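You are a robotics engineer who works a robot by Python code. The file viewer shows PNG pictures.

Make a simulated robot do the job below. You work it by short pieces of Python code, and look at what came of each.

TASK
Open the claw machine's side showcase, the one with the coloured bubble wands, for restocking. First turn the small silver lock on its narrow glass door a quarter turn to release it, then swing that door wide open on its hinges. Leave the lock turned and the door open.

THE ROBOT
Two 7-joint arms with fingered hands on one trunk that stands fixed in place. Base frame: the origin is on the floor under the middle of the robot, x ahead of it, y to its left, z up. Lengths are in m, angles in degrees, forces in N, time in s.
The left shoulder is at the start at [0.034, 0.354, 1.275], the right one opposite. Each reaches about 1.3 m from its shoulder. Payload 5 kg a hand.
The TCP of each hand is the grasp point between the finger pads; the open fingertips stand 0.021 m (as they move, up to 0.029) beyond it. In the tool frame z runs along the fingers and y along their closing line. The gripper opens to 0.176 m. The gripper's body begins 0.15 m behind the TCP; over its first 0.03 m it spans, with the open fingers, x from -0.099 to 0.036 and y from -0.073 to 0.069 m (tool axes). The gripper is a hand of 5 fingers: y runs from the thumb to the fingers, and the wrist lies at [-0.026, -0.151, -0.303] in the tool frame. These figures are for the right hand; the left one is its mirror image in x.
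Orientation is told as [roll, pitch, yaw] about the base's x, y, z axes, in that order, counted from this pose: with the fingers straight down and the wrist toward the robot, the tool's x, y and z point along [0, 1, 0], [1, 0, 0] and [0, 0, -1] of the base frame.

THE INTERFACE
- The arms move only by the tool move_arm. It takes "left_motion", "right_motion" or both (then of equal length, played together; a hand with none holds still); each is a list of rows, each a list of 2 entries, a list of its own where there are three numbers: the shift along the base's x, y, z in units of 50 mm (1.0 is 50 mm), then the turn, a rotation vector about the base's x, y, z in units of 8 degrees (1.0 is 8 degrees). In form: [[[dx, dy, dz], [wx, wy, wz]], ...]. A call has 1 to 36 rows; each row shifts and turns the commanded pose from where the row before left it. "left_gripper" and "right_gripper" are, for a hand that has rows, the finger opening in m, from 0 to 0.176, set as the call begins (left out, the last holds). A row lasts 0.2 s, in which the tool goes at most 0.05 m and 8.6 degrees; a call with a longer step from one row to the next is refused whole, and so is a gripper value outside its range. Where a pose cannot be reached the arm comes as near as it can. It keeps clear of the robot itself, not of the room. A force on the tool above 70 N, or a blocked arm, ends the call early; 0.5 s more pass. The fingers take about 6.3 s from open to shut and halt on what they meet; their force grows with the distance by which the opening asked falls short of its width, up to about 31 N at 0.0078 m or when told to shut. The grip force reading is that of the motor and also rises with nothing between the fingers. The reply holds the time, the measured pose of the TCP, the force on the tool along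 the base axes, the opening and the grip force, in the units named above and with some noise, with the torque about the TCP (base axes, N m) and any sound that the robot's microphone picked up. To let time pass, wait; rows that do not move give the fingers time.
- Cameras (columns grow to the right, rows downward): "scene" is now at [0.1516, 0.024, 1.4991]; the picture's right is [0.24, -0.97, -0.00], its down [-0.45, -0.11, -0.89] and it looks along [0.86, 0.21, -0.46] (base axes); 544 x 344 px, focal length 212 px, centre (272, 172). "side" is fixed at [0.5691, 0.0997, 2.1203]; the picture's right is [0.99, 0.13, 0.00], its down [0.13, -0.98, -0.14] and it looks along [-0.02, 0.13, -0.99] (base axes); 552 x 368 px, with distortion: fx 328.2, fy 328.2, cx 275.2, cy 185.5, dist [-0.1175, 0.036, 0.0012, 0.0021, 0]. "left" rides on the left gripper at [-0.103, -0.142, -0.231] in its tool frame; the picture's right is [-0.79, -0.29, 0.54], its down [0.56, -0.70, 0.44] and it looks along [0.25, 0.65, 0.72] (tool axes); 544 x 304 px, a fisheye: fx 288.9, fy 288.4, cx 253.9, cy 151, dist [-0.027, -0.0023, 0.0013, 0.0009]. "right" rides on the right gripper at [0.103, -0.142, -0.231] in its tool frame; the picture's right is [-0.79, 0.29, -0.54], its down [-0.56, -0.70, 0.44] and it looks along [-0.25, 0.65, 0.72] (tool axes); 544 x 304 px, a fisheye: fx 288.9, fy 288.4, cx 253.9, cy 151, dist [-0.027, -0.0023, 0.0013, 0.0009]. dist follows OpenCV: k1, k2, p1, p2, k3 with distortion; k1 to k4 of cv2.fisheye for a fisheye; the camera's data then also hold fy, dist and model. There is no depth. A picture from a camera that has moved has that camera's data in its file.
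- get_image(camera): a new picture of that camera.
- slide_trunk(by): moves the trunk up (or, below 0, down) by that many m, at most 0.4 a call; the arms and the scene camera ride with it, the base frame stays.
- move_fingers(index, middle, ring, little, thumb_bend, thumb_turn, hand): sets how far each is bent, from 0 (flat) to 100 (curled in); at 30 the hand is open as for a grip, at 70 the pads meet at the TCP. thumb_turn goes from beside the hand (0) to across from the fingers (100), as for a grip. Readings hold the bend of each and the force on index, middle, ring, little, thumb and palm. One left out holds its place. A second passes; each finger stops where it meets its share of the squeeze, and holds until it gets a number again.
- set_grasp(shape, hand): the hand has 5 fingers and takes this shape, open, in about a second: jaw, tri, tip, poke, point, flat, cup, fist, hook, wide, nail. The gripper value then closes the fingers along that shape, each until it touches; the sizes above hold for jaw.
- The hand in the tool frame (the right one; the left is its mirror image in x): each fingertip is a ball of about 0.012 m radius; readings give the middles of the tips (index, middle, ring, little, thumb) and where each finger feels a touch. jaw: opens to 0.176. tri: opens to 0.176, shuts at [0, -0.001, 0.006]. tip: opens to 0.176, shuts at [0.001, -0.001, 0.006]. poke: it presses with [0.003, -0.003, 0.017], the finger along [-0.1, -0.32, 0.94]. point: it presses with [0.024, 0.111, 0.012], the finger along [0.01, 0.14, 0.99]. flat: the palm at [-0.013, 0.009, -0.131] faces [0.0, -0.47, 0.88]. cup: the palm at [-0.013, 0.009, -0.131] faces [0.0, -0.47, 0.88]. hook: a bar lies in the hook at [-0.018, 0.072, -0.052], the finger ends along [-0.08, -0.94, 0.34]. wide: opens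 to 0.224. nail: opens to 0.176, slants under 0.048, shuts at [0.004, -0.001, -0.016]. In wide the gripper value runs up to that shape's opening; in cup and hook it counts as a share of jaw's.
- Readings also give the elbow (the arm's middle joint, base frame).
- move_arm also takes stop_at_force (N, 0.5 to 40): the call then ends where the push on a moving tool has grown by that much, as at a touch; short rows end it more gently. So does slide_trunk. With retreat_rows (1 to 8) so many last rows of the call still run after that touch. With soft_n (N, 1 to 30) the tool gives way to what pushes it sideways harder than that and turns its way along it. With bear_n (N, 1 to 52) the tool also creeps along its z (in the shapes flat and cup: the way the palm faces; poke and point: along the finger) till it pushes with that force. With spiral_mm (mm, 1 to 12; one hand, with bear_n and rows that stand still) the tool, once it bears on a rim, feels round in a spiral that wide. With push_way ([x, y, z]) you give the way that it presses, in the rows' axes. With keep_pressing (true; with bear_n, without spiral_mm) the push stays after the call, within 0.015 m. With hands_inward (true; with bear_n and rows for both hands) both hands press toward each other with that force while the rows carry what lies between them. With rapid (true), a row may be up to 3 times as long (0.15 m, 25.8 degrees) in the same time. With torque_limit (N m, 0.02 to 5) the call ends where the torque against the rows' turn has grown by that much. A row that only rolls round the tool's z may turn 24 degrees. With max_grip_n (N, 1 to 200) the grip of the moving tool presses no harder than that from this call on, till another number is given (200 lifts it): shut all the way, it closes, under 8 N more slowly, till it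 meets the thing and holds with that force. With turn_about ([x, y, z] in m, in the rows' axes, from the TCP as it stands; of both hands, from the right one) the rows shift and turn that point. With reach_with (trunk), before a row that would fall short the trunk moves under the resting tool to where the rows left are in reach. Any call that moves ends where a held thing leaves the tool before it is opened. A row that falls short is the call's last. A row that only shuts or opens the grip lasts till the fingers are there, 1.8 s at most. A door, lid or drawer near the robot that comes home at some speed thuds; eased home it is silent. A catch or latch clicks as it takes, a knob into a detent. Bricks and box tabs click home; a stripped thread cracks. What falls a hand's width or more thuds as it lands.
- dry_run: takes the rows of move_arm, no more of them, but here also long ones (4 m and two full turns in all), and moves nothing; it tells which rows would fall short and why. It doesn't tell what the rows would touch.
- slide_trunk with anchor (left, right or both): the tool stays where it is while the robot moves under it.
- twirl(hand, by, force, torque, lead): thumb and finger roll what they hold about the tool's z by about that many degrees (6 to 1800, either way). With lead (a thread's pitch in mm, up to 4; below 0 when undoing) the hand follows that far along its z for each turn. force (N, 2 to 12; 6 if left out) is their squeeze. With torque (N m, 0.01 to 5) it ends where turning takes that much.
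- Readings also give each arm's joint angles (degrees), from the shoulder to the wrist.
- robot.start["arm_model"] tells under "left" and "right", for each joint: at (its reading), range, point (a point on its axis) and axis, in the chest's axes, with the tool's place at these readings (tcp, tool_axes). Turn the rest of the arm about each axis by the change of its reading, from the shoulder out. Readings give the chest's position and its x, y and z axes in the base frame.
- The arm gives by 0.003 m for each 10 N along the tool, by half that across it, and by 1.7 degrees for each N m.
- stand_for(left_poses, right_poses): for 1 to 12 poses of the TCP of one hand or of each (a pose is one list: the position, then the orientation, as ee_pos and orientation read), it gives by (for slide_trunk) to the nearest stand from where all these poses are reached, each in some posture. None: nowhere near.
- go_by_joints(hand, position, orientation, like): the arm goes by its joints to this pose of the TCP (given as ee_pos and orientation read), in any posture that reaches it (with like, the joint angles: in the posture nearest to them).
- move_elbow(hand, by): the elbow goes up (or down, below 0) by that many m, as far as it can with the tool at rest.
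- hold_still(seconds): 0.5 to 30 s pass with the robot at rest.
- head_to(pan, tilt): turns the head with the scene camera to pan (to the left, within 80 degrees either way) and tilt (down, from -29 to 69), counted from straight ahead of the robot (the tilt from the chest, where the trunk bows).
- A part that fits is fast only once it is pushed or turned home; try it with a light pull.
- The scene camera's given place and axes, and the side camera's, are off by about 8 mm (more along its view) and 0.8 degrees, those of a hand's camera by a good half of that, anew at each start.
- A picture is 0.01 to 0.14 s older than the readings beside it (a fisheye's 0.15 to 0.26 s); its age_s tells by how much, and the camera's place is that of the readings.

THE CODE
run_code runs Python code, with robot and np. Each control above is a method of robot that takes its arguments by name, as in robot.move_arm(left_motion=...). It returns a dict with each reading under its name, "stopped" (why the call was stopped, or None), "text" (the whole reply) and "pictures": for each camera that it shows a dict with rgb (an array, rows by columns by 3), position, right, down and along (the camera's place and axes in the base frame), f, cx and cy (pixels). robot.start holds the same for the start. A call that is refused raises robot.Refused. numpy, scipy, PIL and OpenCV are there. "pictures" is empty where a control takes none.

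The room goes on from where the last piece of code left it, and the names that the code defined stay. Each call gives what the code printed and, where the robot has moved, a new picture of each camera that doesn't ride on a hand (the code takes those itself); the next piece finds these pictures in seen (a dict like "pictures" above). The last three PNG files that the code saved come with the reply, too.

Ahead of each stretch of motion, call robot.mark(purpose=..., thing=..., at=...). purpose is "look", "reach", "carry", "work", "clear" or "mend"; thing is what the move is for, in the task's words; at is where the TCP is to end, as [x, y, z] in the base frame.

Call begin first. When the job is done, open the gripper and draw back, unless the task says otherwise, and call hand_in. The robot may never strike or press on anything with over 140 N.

Request:
begin()

```text
The code runs in /workdir/runs/start0.
time_s: 0.0
left_ee_pos: [0.8091, 0.4309, 1.4181]
left_orientation: [0.2, 0.0, 0.0]
left_ft_force: [-0.5, 0.4, 0.1]
left_ft_torque: [0.01, 0.0, -0.04]
left_opening: 0.1753
left_grasp_force: 0.0
left_shape: jaw
left_bend: [30.0, 30.0, 30.0, 30.0, 30.0, 97.0]
left_finger forces: [0.1, 0.1, 0.0, 0.0, 0.0, 0.1]
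left_fingertips: [[-0.0109, 0.1, 0.0065], [0.0191, 0.0996, 0.0073], [0.0483, 0.1011, -0.0001], [0.0752, 0.0973, -0.0324], [-0.0003, -0.1008, 0.0043]]
left_joint angles: [98.9, 35.9, -36.9, 84.4, 57.8, -116.7, 28.4]
left_elbow: [0.447, 0.6276, 1.3455]
right_ee_pos: [0.5536, -0.0889, 1.381]
right_orientation: [-0.1, 0.0, 0.0]
right_ft_force: [0.2, -0.3, -0.4]
right_ft_torque: [-0.01, 0.03, 0.02]
right_opening: 0.1758
right_grasp_force: 0.2
right_shape: jaw
right_bend: [30.0, 30.0, 30.0, 30.0, 30.0, 97.0]
right_finger forces: [0.0, 0.0, 0.0, 0.0, 0.1, 0.0]
right_fingertips: [[0.0105, 0.1003, 0.0068], [-0.0197, 0.0995, 0.0078], [-0.0476, 0.1014, 0.0012], [-0.0751, 0.0977, -0.0318], [-0.0001, -0.1012, 0.0046]]
right_joint angles: [136.8, 29.3, -82.5, 113.3, 98.8, -97.5, 84.8]
right_elbow: [0.3574, -0.5666, 1.5903]
trunk travel left (down, up): [-0.433, 0.368]
chest position: [0.0314, -0.0005, 1.2752]
chest axes: [[0.9976, -0.0003, -0.0686], [0.0003, 1.0, -0.0001], [0.0686, 0.0001, 0.9976]]
head pan, tilt: [13.7, 26.7]
at 0 s; pictures: scene, side
```

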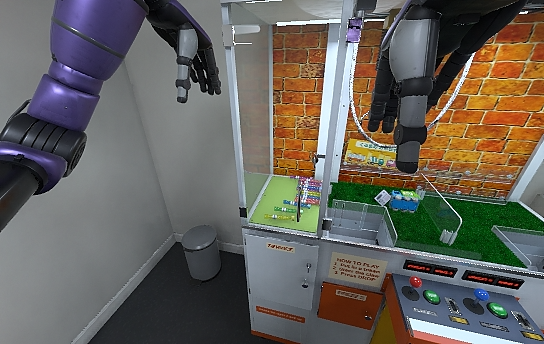

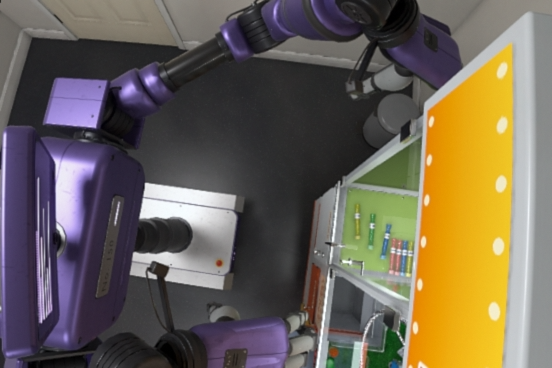

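```python
from PIL import Image
import cv2, json
print(robot.start.keys())
pics={}
for c in ['scene','side','left','right']:
    r=robot.get_image(camera=c)
    p=r['pictures'][c]; pics[c]=p
    print(c,{k:v for k,v in p.items() if k!='rgb'})
def save(p,name,box=None,s=3):
    im=Image.fromarray(np.asarray(p['rgb']).astype(np.uint8))
    if box: im=im.crop(box)
    im=im.resize((int(im.width*s),int(im.height*s)),Image.BICUBIC); im.save(name)
save(pics['scene'],'a.png',(200,0,380,260),5)
save(pics['side'],'b.png',(290,100,450,330),5)
save(pics['left'],'c.png',None,2.5)
print(robot.start['arm_model'])
```

```text
dict_keys(['stopped', 'text', 'time_s', 'left_ee_pos', 'left_orientation', 'left_ft_force', 'left_ft_torque', 'left_opening', 'left_grasp_force', 'left_shape', 'left_bend', 'left_finger forces', 'left_fingertips', 'left_joint angles', 'left_elbow', 'right_ee_pos', 'right_orientation', 'right_ft_force', 'right_ft_torque', 'right_opening', 'right_grasp_force', 'right_shape', 'right_bend', 'right_finger forces', 'right_fingertips', 'right_joint angles', 'right_elbow', 'trunk travel left (down, up)', 'chest position', 'chest axes', 'head pan, tilt', 'pictures', 'arm_model'])
scene {'position': array([0.1516, 0.024 , 1.4991]), 'right': array([ 0.2372, -0.9715, -0.0034]), 'down': array([-0.4493, -0.1066, -0.887 ]), 'along': array([ 0.8613,  0.2119, -0.4617]), 'f': 211.9, 'cx': 272.0, 'cy': 172.0, 'age_s': 0.043}
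side {'position': array([0.5691, 0.0997, 2.1203]), 'right': array([0.9909, 0.1343, 0.    ]), 'down': array([ 0.1331, -0.9818, -0.1355]), 'along': array([-0.0182,  0.1343, -0.9908]), 'f': 328.2, 'cx': 275.2, 'cy': 185.5, 'fy': 328.2, 'dist': array([-0.1175,  0.036 ,  0.0012,  0.0021,  0.    ]), 'model': 'radial', 'age_s': 0.113}
left {'position': array([0.6681, 0.3281, 1.6496]), 'right': array([-0.2861, -0.7895, -0.543 ]), 'down': array([-0.7036,  0.5578, -0.4403]), 'along': array([ 0.6504,  0.2561, -0.7151]), 'f': 288.9, 'cx': 253.9, 'cy': 151.0, 'fy': 288.4, 'dist': array([-0.027 , -0.0023,  0.0013,  0.0009]), 'model': 'fisheye', 'age_s': 0.216}
right {'position': array([0.4137, 0.0121, 1.6121]), 'right': array([ 0.2853, -0.7914,  0.5406]), 'down': array([-0.7043, -0.5557, -0.4417]), 'along': array([ 0.6501, -0.2548, -0.7159]), 'f': 288.9, 'cx': 253.9, 'cy': 151.0, 'fy': 288.4, 'dist': array([-0.027 , -0.0023,  0.0013,  0.0009]), 'model': 'fisheye', 'age_s': 0.219}
{'left': {'at': [98.91, 35.92, -36.88, 84.39, 57.77, -116.67, 28.38], 'range': [[-66.0, 170.0], [-23.0, 147.0], [-147.0, 147.0], [2.0, 144.0], [-164.0, 164.0], [-115.0, 115.0], [-172.0, 172.0]], 'point': [[0.0015, 0.2683, -0.0004], [0.0015, 0.354, -0.0004], [0.1211, 0.4419, 0.0202], [0.4078, 0.629, 0.0992], [0.4788, 0.5893, 0.2276], [0.5692, 0.4557, 0.4962], [0.6058, 0.4558, 0.4551]], 'axis': [[0.0, -1.0, -0.0001], [-0.1692, -0.0001, 0.9856], [-0.7982, -0.5866, -0.1371], [0.564, -0.6478, -0.5122], [-0.2886, 0.4265, -0.8572], [-0.3537, -0.8795, -0.3185], [-0.6655, -0.0027, 0.7464]], 'slides': [False, False, False, False, False, False, False], 'tcp': [0.7443, 0.4304, 0.2069], 'tool_axes': [[-0.0013, 1.0, 0.0024], [0.9966, 0.0011, 0.0823], [0.0823, 0.0025, -0.9966]]}, 'right': {'at': [136.79, 29.32, -82.55, 113.25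, 98.83, -97.5, 84.84], 'range': [[-66.0, 170.0], [-23.0, 147.0], [-147.0, 147.0], [2.0, 144.0], [-164.0, 164.0], [-115.0, 115.0], [-172.0, 172.0]], 'point': [[0.0015, -0.2685, -0.0004], [0.0015, -0.3542, -0.0004], [0.0895, -0.4276, 0.096], [0.3034, -0.5669, 0.3375], [0.3237, -0.4253, 0.3887], [0.3177, -0.1158, 0.4374], [0.3543, -0.1159, 0.3964]], 'axis': [[0.0, -1.0, -0.0001], [0.7387, 0.0001, -0.674], [0.5877, -0.4897, 0.6441], [-0.7753, -0.1132, 0.6214], [-0.0193, 0.9876, 0.1557], [0.7429, -0.09, 0.6634], [0.666, -0.0015, -0.746]], 'slides': [False, False, False, False, False, False, False], 'tcp': [0.493, -0.0901, 0.1483], 'tool_axes': [[0.001, 1.0, -0.0011], [0.9966, -0.0009, 0.0829], [0.0829, -0.0012, -0.9966]]}}
at 0 s; pictures: a.png, b.png, c.png
```

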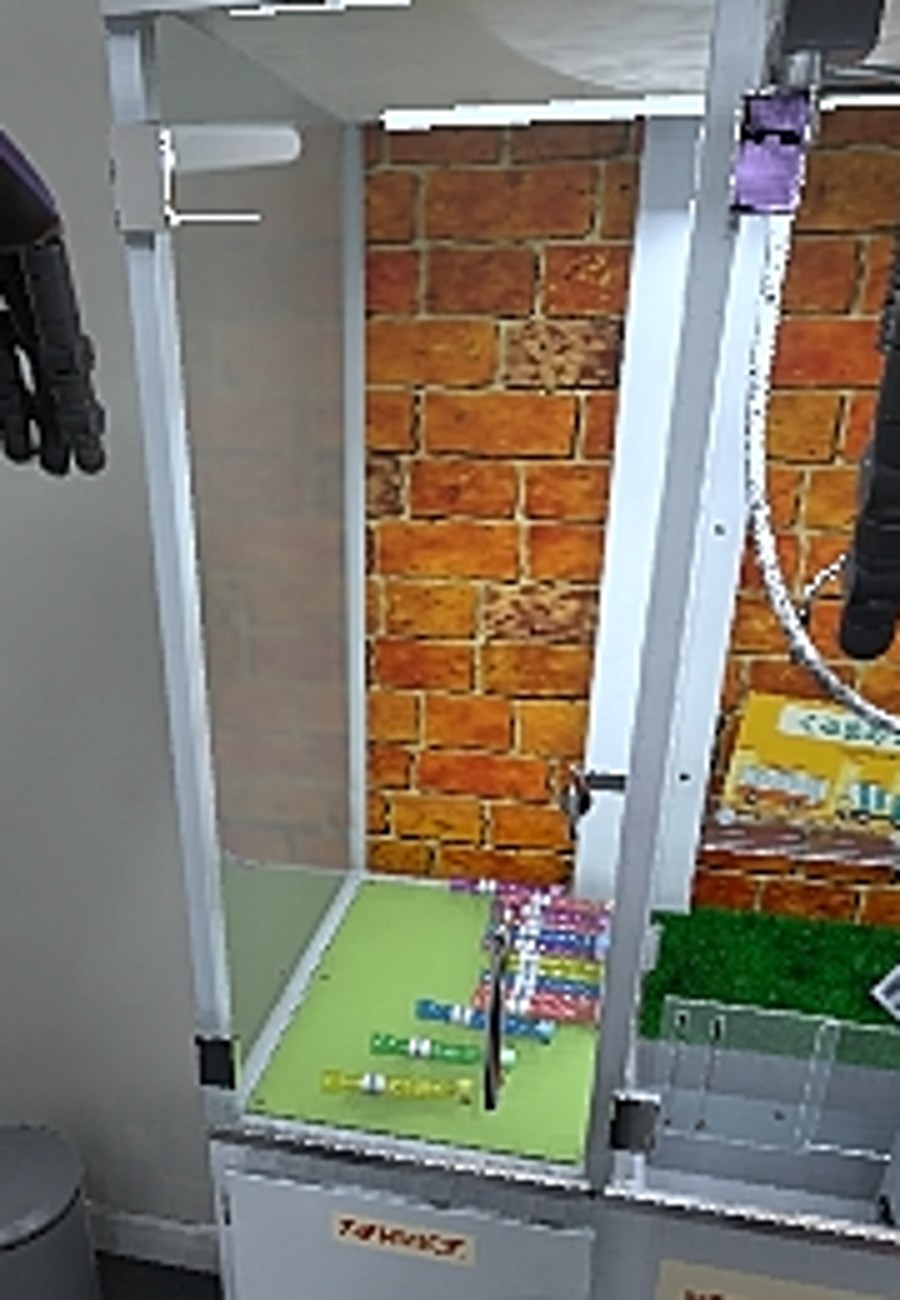

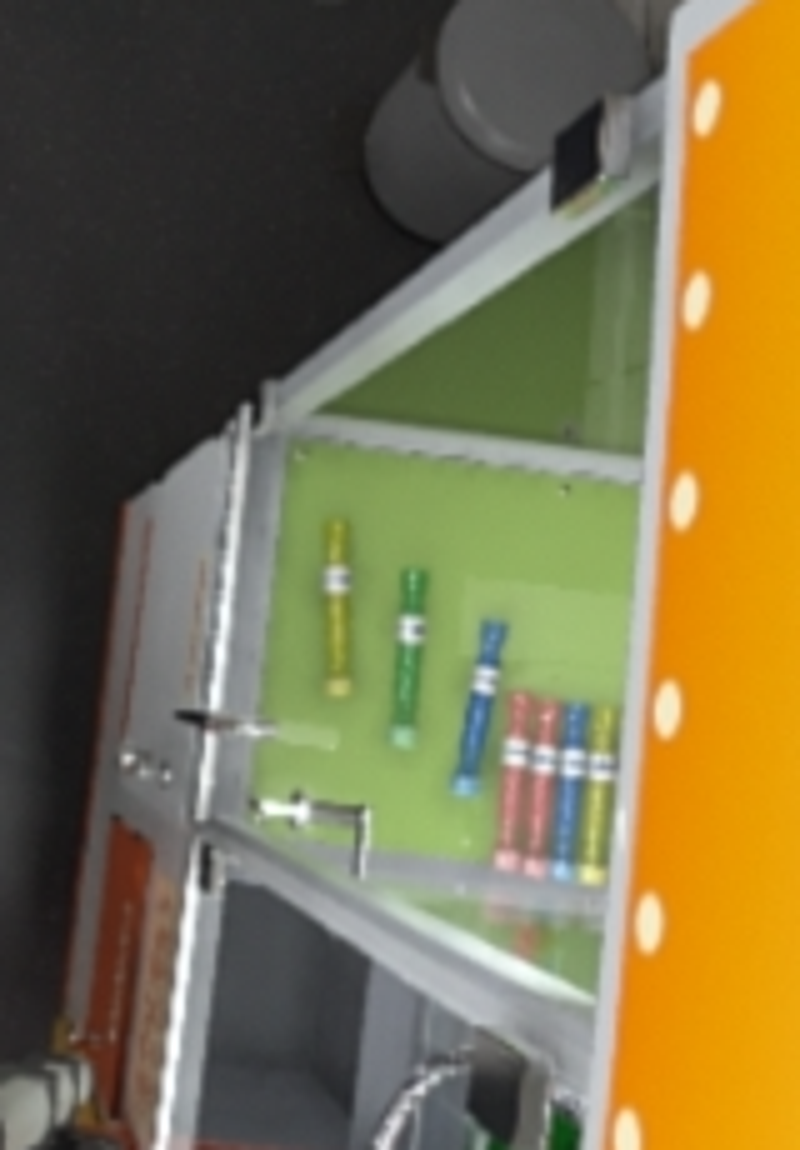

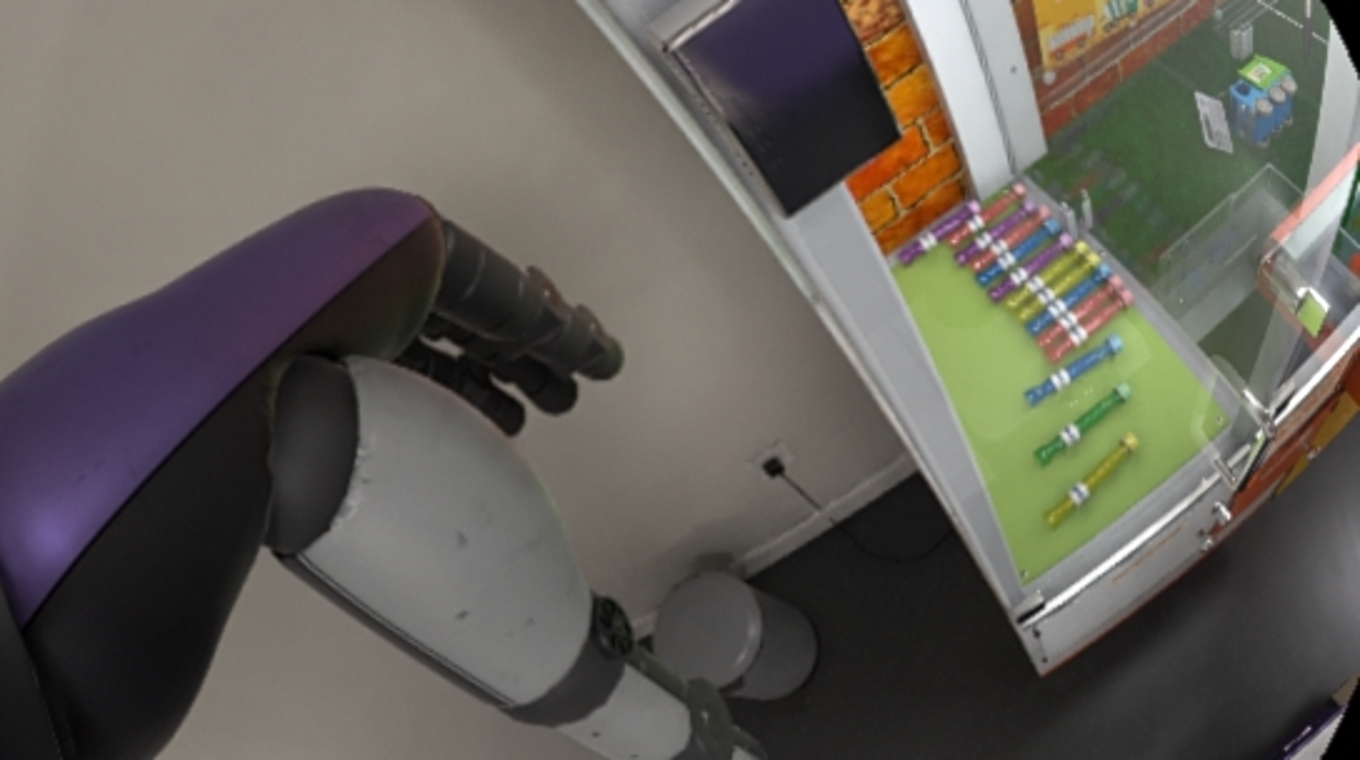

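```python
save(pics['right'],'a.png',None,2.5)
save(pics['left'],'b.png',(440,70,544,230),8)
save(pics['scene'],'c.png',(280,140,345,235),12)
```

```text
at 0 s; pictures: a.png, b.png, c.png
```

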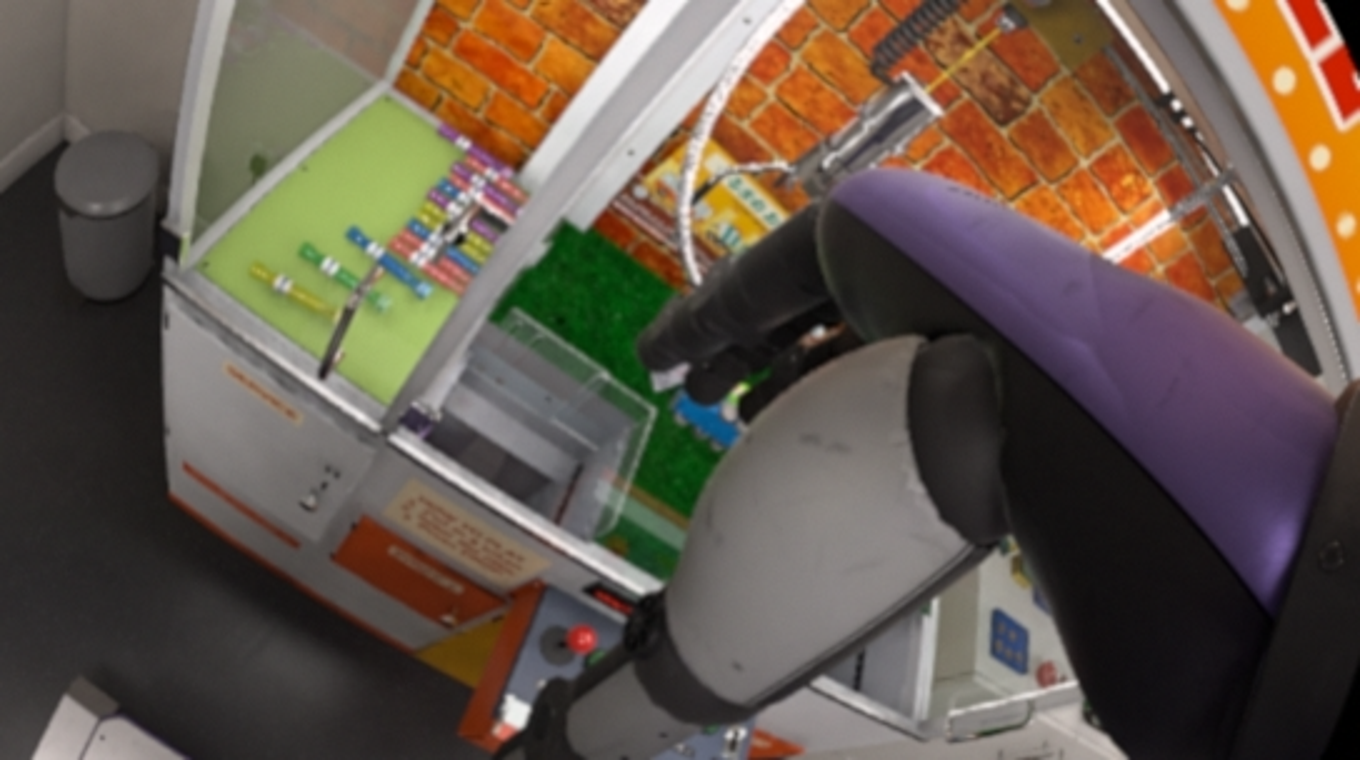

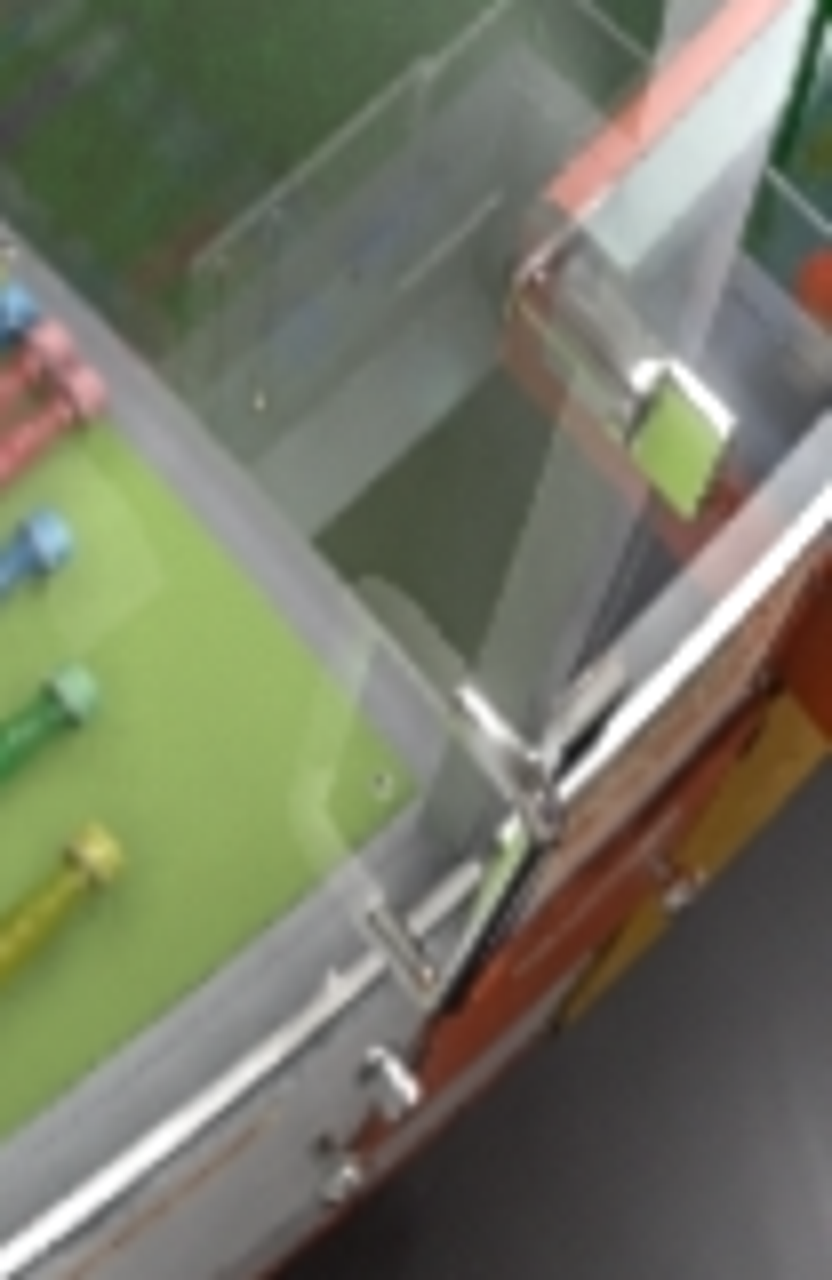

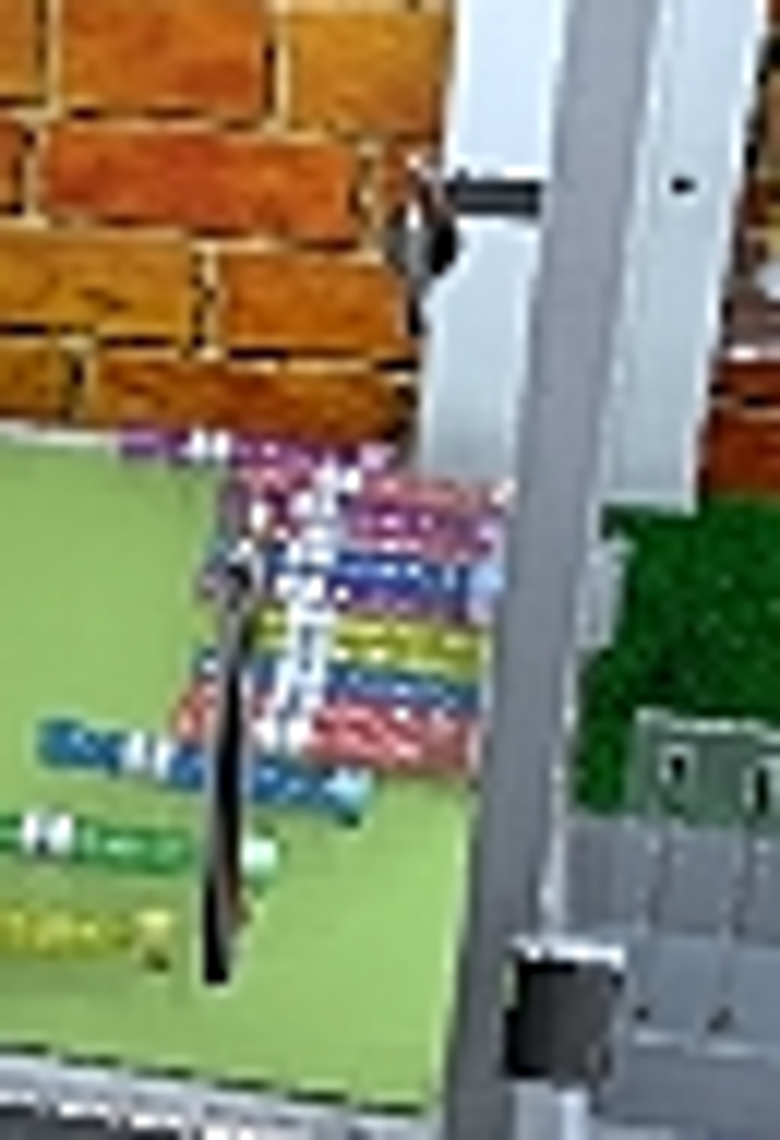

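```python
from PIL import ImageDraw
from scipy.spatial.transform import Rotation as Rot
def grab(c,n=4):
    ps=[robot.get_image(camera=c)['pictures'][c] for _ in range(n)]
    p=dict(ps[-1]); p['rgb']=np.mean([q['rgb'].astype(float) for q in ps],0); return p
def Kd(p):
    return np.array([[p['f'],0,p['cx']],[0,p.get('fy',p['f']),p['cy']],[0,0,1.]])
def Rc(p): return np.array([p['right'],p['down'],p['along']],float).T
def ray(p,uv):
    pt=np.array([[uv]],float)
    if p.get('model')=='fisheye': n=cv2.fisheye.undistortPoints(pt,Kd(p),np.array(p['dist'],float))[0,0]
    elif p.get('model')=='radial': n=cv2.undistortPoints(pt,Kd(p),np.array(p['dist'],float))[0,0]
    else: n=np.array([(uv[0]-p['cx'])/p['f'],(uv[1]-p['cy'])/p['f']])
    d=Rc(p)@np.array([n[0],n[1],1]); return np.array(p['position'],float),d/np.linalg.norm(d)
def proj(p,X):
    X=np.atleast_2d(np.array(X,float)); c=(X-p['position'])@Rc(p)
    if p.get('model')=='fisheye': return cv2.fisheye.projectPoints(c[None],np.zeros(3),np.zeros(3),Kd(p),np.array(p['dist'],float))[0][0]
    if p.get('model')=='radial': return cv2.projectPoints(c,np.zeros(3),np.zeros(3),Kd(p),np.array(p['dist'],float))[0][:,0]
    return c[:,:2]/c[:,2:]*p['f']+[p['cx'],p['cy']]
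def tri(obs):
    A=np.zeros((3,3));b=np.zeros(3)
    for p,uv in obs:
        o,d=ray(p,uv);M=np.eye(3)-np.outer(d,d);A+=M;b+=M@o
    X=np.linalg.solve(A,b)
    return X,[np.round(proj(p,X)[0]-uv,1) for p,uv in obs]
def zoom(p,name,box,s=10,pts=None,step=5):
    im=Image.fromarray(np.clip(p['rgb'],0,255).astype(np.uint8)).crop(box)
    im=im.resize((int(im.width*s),int(im.height*s)),Image.BICUBIC); d=ImageDraw.Draw(im)
    for u in range((box[0]//step+1)*step,box[2],step):
        x=(u-box[0]+.5)*s; d.line([x,0,x,8],fill='red'); d.text((x-8,9),str(u),fill='red')
    for v in range((box[1]//step+1)*step,box[3],step):
        y=(v-box[1]+.5)*s; d.line([0,y,8,y],fill='red'); d.text((10,y-5),str(v),fill='red')
    if pts is not None:
        for u,v in proj(p,pts):
            x=(u-box[0]+.5)*s;y=(v-box[1]+.5)*s; d.ellipse([x-3,y-3,x+3,y+3],outline='cyan')
    im.save(name)
P0={c:grab(c) for c in ['scene','side','left','right']}
zoom(P0['side'],'a.png',(315,225,385,285),15)
zoom(P0['right'],'b.png',(115,65,215,165),11)
zoom(P0['left'],'c.png',(470,90,544,205),11)
```

```text
at 0 s; pictures: a.png, b.png, c.png
```

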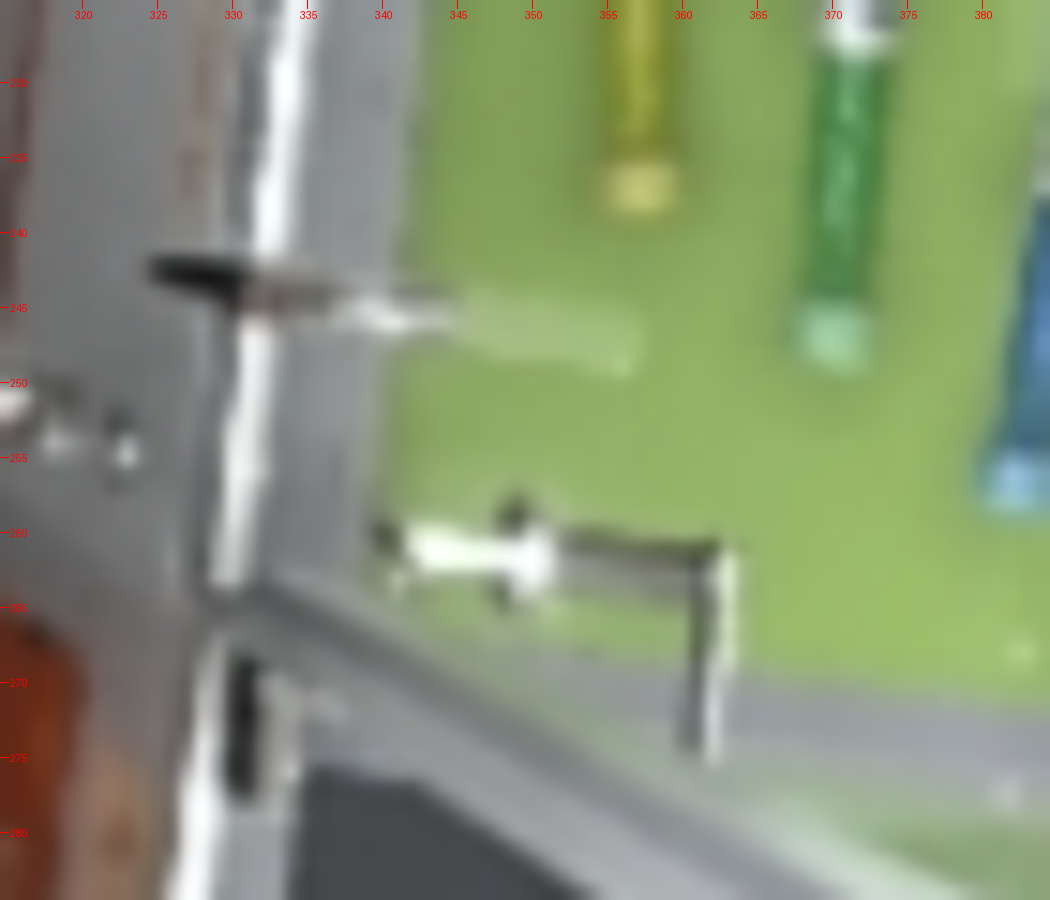

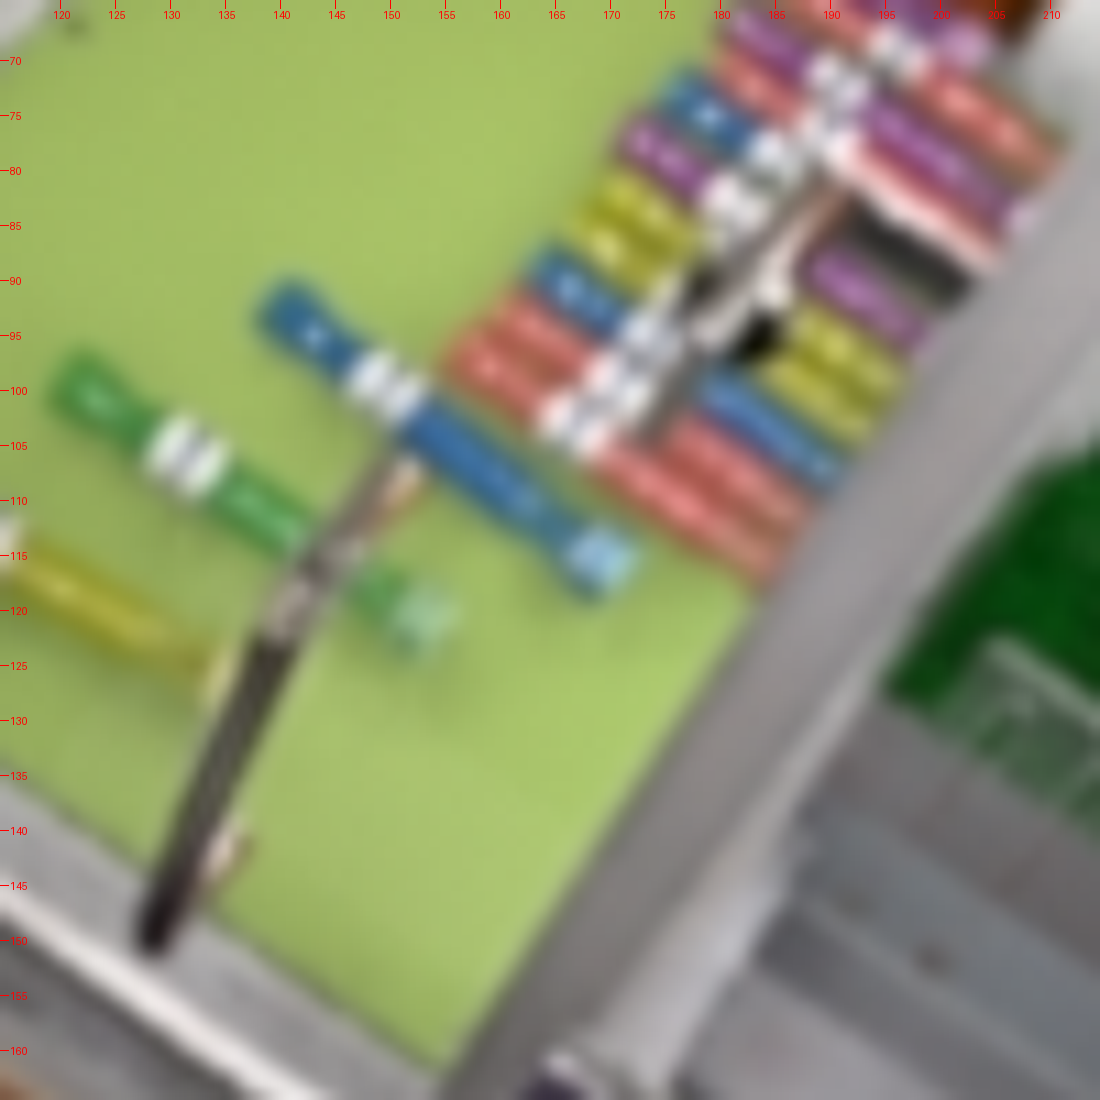

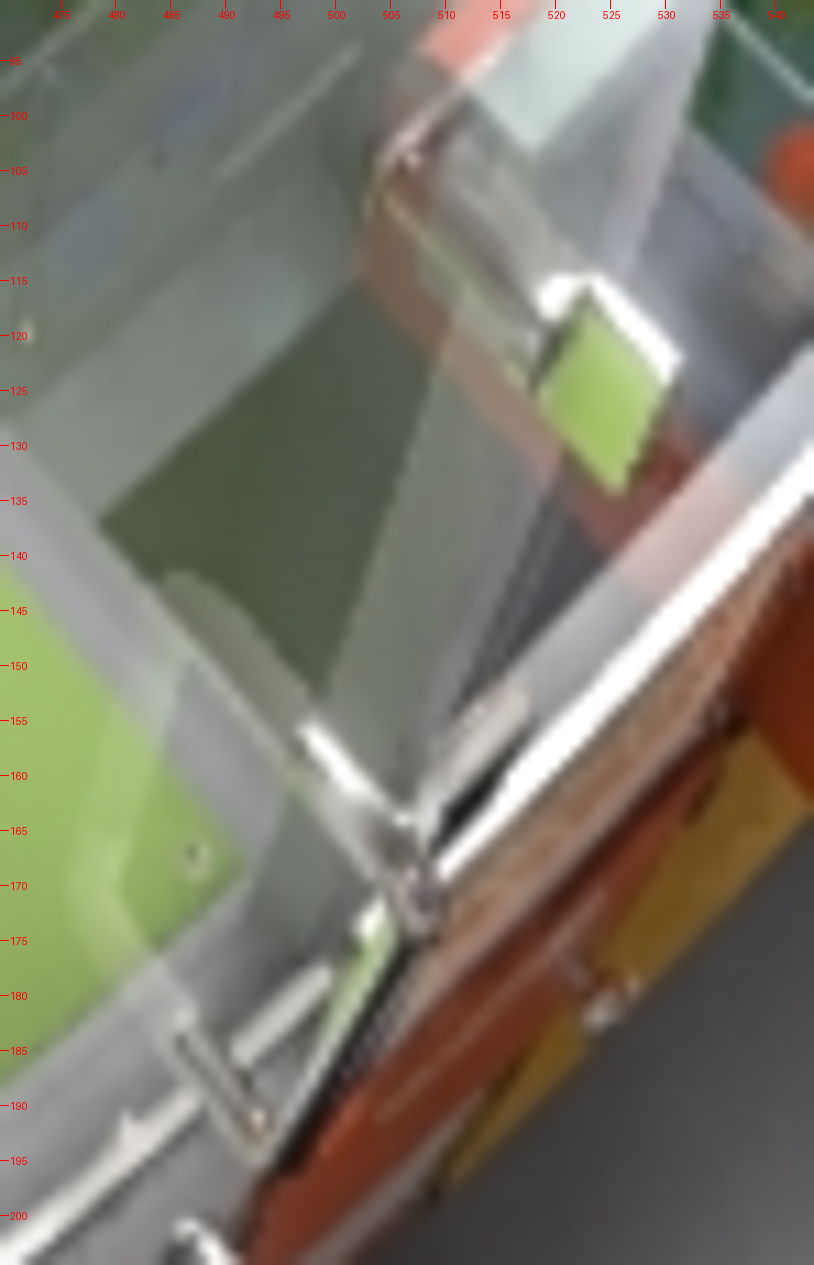

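```python
S,D,L,Rr=[P0[c] for c in ['scene','side','left','right']]
np.set_printoptions(precision=4,suppress=True)
F={
'cam corner':[(S,(315.2,155.8)),(D,(362,262)),(L,(505.5,105)),(Rr,(190,82))],
'blade outer bottom':[(S,(314.1,167)),(D,(339.7,260.5)),(L,(526,134)),(Rr,(172.5,104.5))],
'blade outer top':[(D,(342,261)),(L,(531,122.5)),(Rr,(177.5,96))],
'rosette':[(S,(314.8,159.8)),(D,(349,261.3)),(L,(520.5,119.5)),(Rr,(181,93))],
'handle bottom':[(S,(297.5,221.3)),(D,(324.8,242.3)),(L,(492,198)),(Rr,(128,150.5))],
'handle top':[(S,(299,188)),(D,(335,244.5)),(L,(508,167)),(Rr,(143,116))],
'handle top foot':[(D,(344.5,245.7)),(L,(497,156.5)),(Rr,(151.5,107))],
'yellow cap':[(S,(292.5,217.5)),(D,(357,237)),(L,(451.5,176.2)),(Rr,(135,126))],
'green cap':[(S,(301.2,211.2)),(D,(370,247)),(L,(448.7,156)),(Rr,(152.5,120.5))],
'blue cap':[(S,(308.5,205.5)),(D,(382.3,256.5)),(L,(445.3,137)),(Rr,(169,115))],
}
X={}
for k,v in F.items():
    X[k],e=tri(v); print(k,X[k],e)
zoom(D,'a.png',(325,110,430,200),10)
zoom(S,'b.png',(230,190,340,250),10)
zoom(L,'c.png',(380,190,470,280),11)
```

```text
cam corner [0.8158 0.0441 1.2229] [array([-1.4, -0.5]), array([0.8, 0.7]), array([0.6, 0.7]), array([0.6, 1.6])]
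blade outer bottom [0.7574 0.0427 1.2083] [array([-1.5, -0.2]), array([ 0.7, -0.4]), array([ 0.9, -0.2]), array([1.7, 2.1])]
blade outer top [0.7558 0.0445 1.2415] [array([ 0.4, -0.5]), array([0.5, 2. ]), array([ 2. , -0.1])]
rosette [0.7787 0.043  1.2241] [array([-1.4, -0.4]), array([0.4, 0.2]), array([0.3, 0.4]), array([1.5, 1.6])]
handle bottom [0.7456 0.0841 0.9897] [array([-2. ,  0.5]), array([ 1. , -0.5]), array([ 2.1, -1.7]), array([0.9, 1. ])]
handle top [0.7511 0.082  1.1337] [array([-0.5, -1.2]), array([-0. , -0.2]), array([-1. ,  1.6]), array([1.9, 2.4])]
handle top foot [0.7803 0.0841 1.1384] [array([ 0.5, -0.7]), array([0.6, 0.1]), array([0.5, 0.6])]
yellow cap [0.8733 0.1171 0.902 ] [array([-1.4, -0.3]), array([ 0.3, -0.5]), array([0.5, 0.6]), array([2.3, 1.3])]
green cap [0.9256 0.0863 0.9011] [array([-1.5, -0.2]), array([ 0.3, -0.4]), array([0.5, 0. ]), array([2. , 1.2])]
blue cap [0.9764 0.0572 0.9017] [array([-1.2, -0.3]), array([ 0.6, -0.3]), array([0.7, 0. ]), array([1.2, 1.3])]
at 0 s; pictures: a.png, b.png, c.png
```

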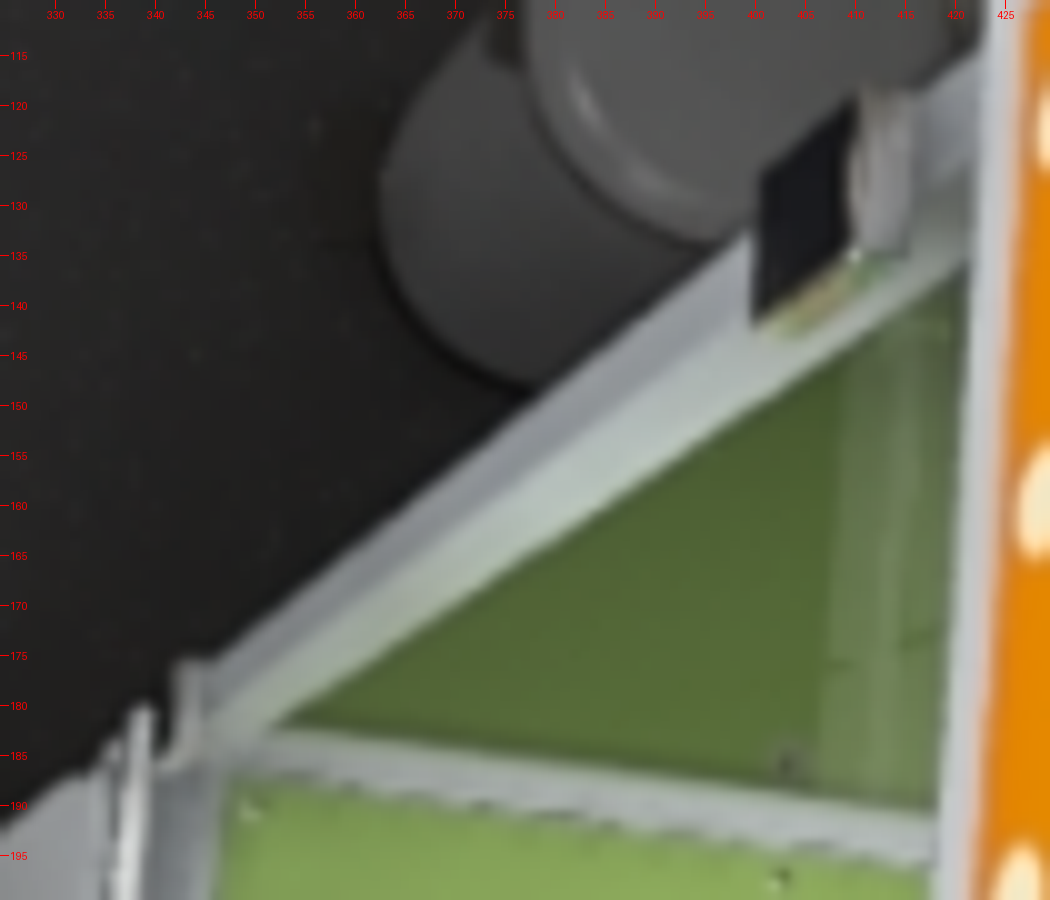

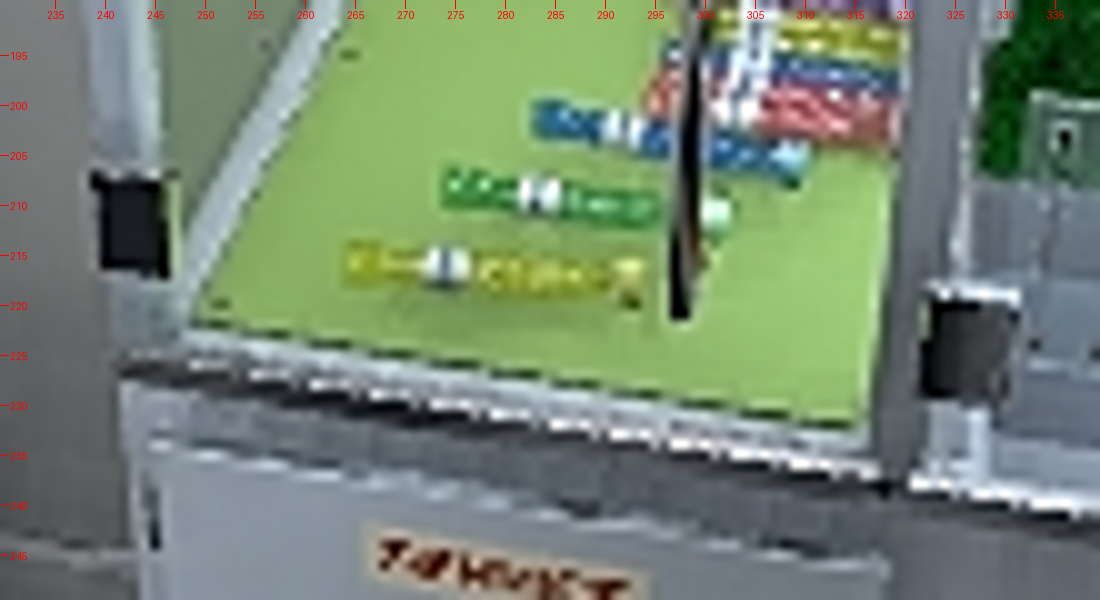

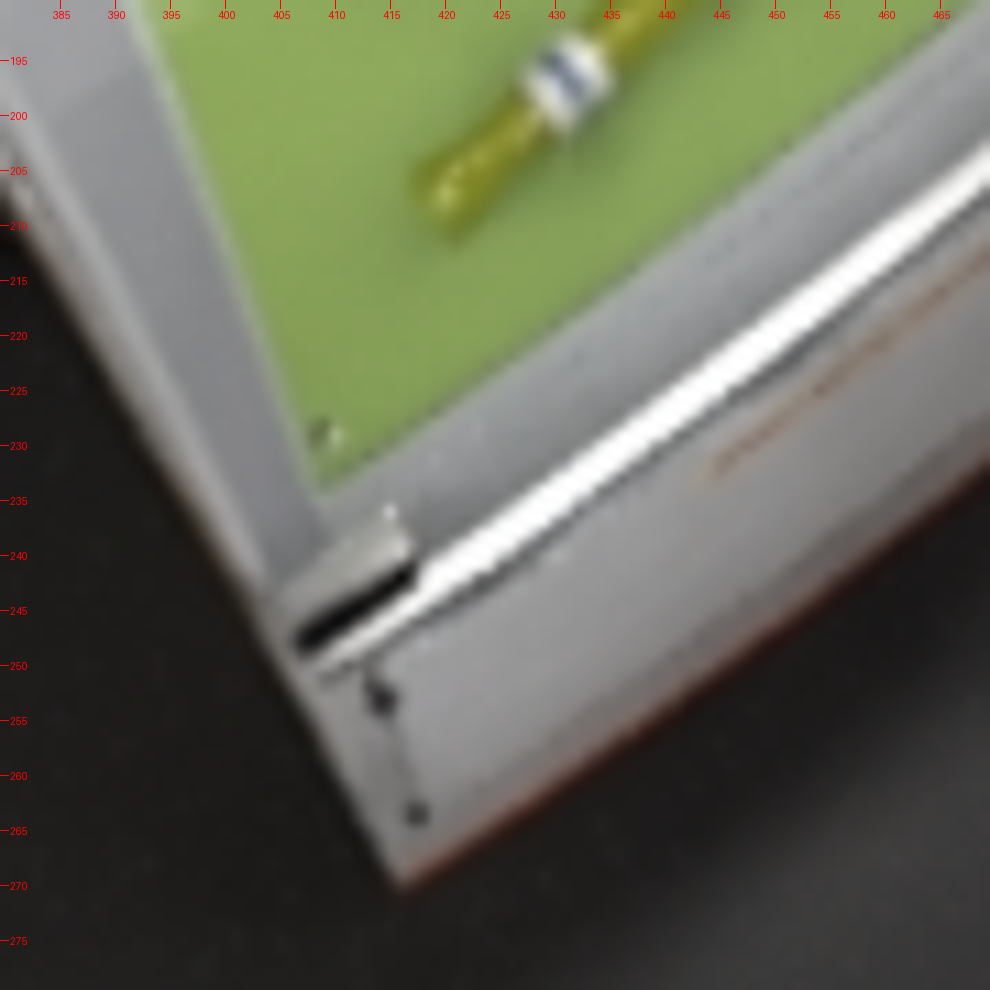

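```python
F2={
'top hinge front lower-left':[(D,(400.5,127)),(L,(315.5,86)),(S,(224,46))],
'top hinge front lower-right':[(D,(399.7,142)),(L,(360,56)),(S,(232.5,46))],
'top hinge front upper-left':[(D,(410.2,119)),(L,(268,19)),(S,(222.5,25))],
'low hinge front upper-left':[(D,(341.7,176)),(L,(406,247)),(S,(239,207.5))],
'low hinge front upper-right':[(D,(341,186)),(L,(417,240)),(S,(245.5,208))],
'screw':[(D,(350,189.5)),(L,(409,229)),(S,(251.5,219.7))],
'rail right end':[(D,(329.5,263.3)),(L,(499,178)),(S,(317.5,236.7))],
'rail left end':[(D,(338.7,180.3)),(L,(408,250)),(S,(243,225))],
}
for k,v in F2.items():
    X[k],e=tri(v); print(k,X[k],e)
def onz(p,uv,z):
    o,d=ray(p,uv); return o+d*(z-o[2])/d[2]
def onx(p,uv,x):
    o,d=ray(p,uv); return o+d*(x-o[0])/d[0]
for uv in [(338.7,180.3),(329.5,263.3),(321.5,328)]: print(onz(D,uv,0.9))
for uv in [(424,110),(420,200),(408,330)]: print(onz(D,uv,1.65))
zoom(S,'a.png',(0,0,544,344),2.5,step=20)
zoom(D,'b.png',(0,0,552,368),2.5,step=20)
zoom(L,'c.png',(240,0,390,110),7,step=10)
```

```text
top hinge front lower-left [0.7791 0.3182 1.5387] [array([1.8, 0.9]), array([6. , 0.2]), array([-1.7, -0.3])]
top hinge front lower-right [0.7786 0.2898 1.5383] [array([1.2, 0.5]), array([3.3, 2.3]), array([-0.7, -0.4])]
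top hinge front upper-left [0.7786 0.3174 1.5874] [array([2.3, 0.7]), array([10.6,  0.3]), array([-2.1, -0.7])]
low hinge front upper-left [0.7769 0.3174 0.988 ] [array([0.5, 0.2]), array([ 1.3, -1. ]), array([-1.2,  0.2])]
low hinge front upper-right [0.7766 0.2865 0.9903] [array([ 0.3, -1.3]), array([ 1.8, -1.7]), array([-0.4,  0.4])]
screw [0.8308 0.288  0.8885] [array([0.1, 0.5]), array([ 0.5, -0.7]), array([-0.9,  0.1])]
rail right end [0.7845 0.0044 0.8981] [array([0.4, 0.7]), array([ 0.7, -0.4]), array([-1.2,  0.2])]
rail left end [0.7843 0.3147 0.8924] [array([0.3, 1. ]), array([ 1.1, -1.6]), array([-2.1,  0.3])]
[0.7814 0.317  0.9   ]
[0.7823 0.0068 0.9   ]
[ 0.782  -0.2278  0.9   ]
[0.7712 0.3104 1.65  ]
[0.7737 0.1708 1.65  ]
[ 0.7738 -0.0155  1.65  ]
at 0 s; pictures: a.png, b.png, c.png
```

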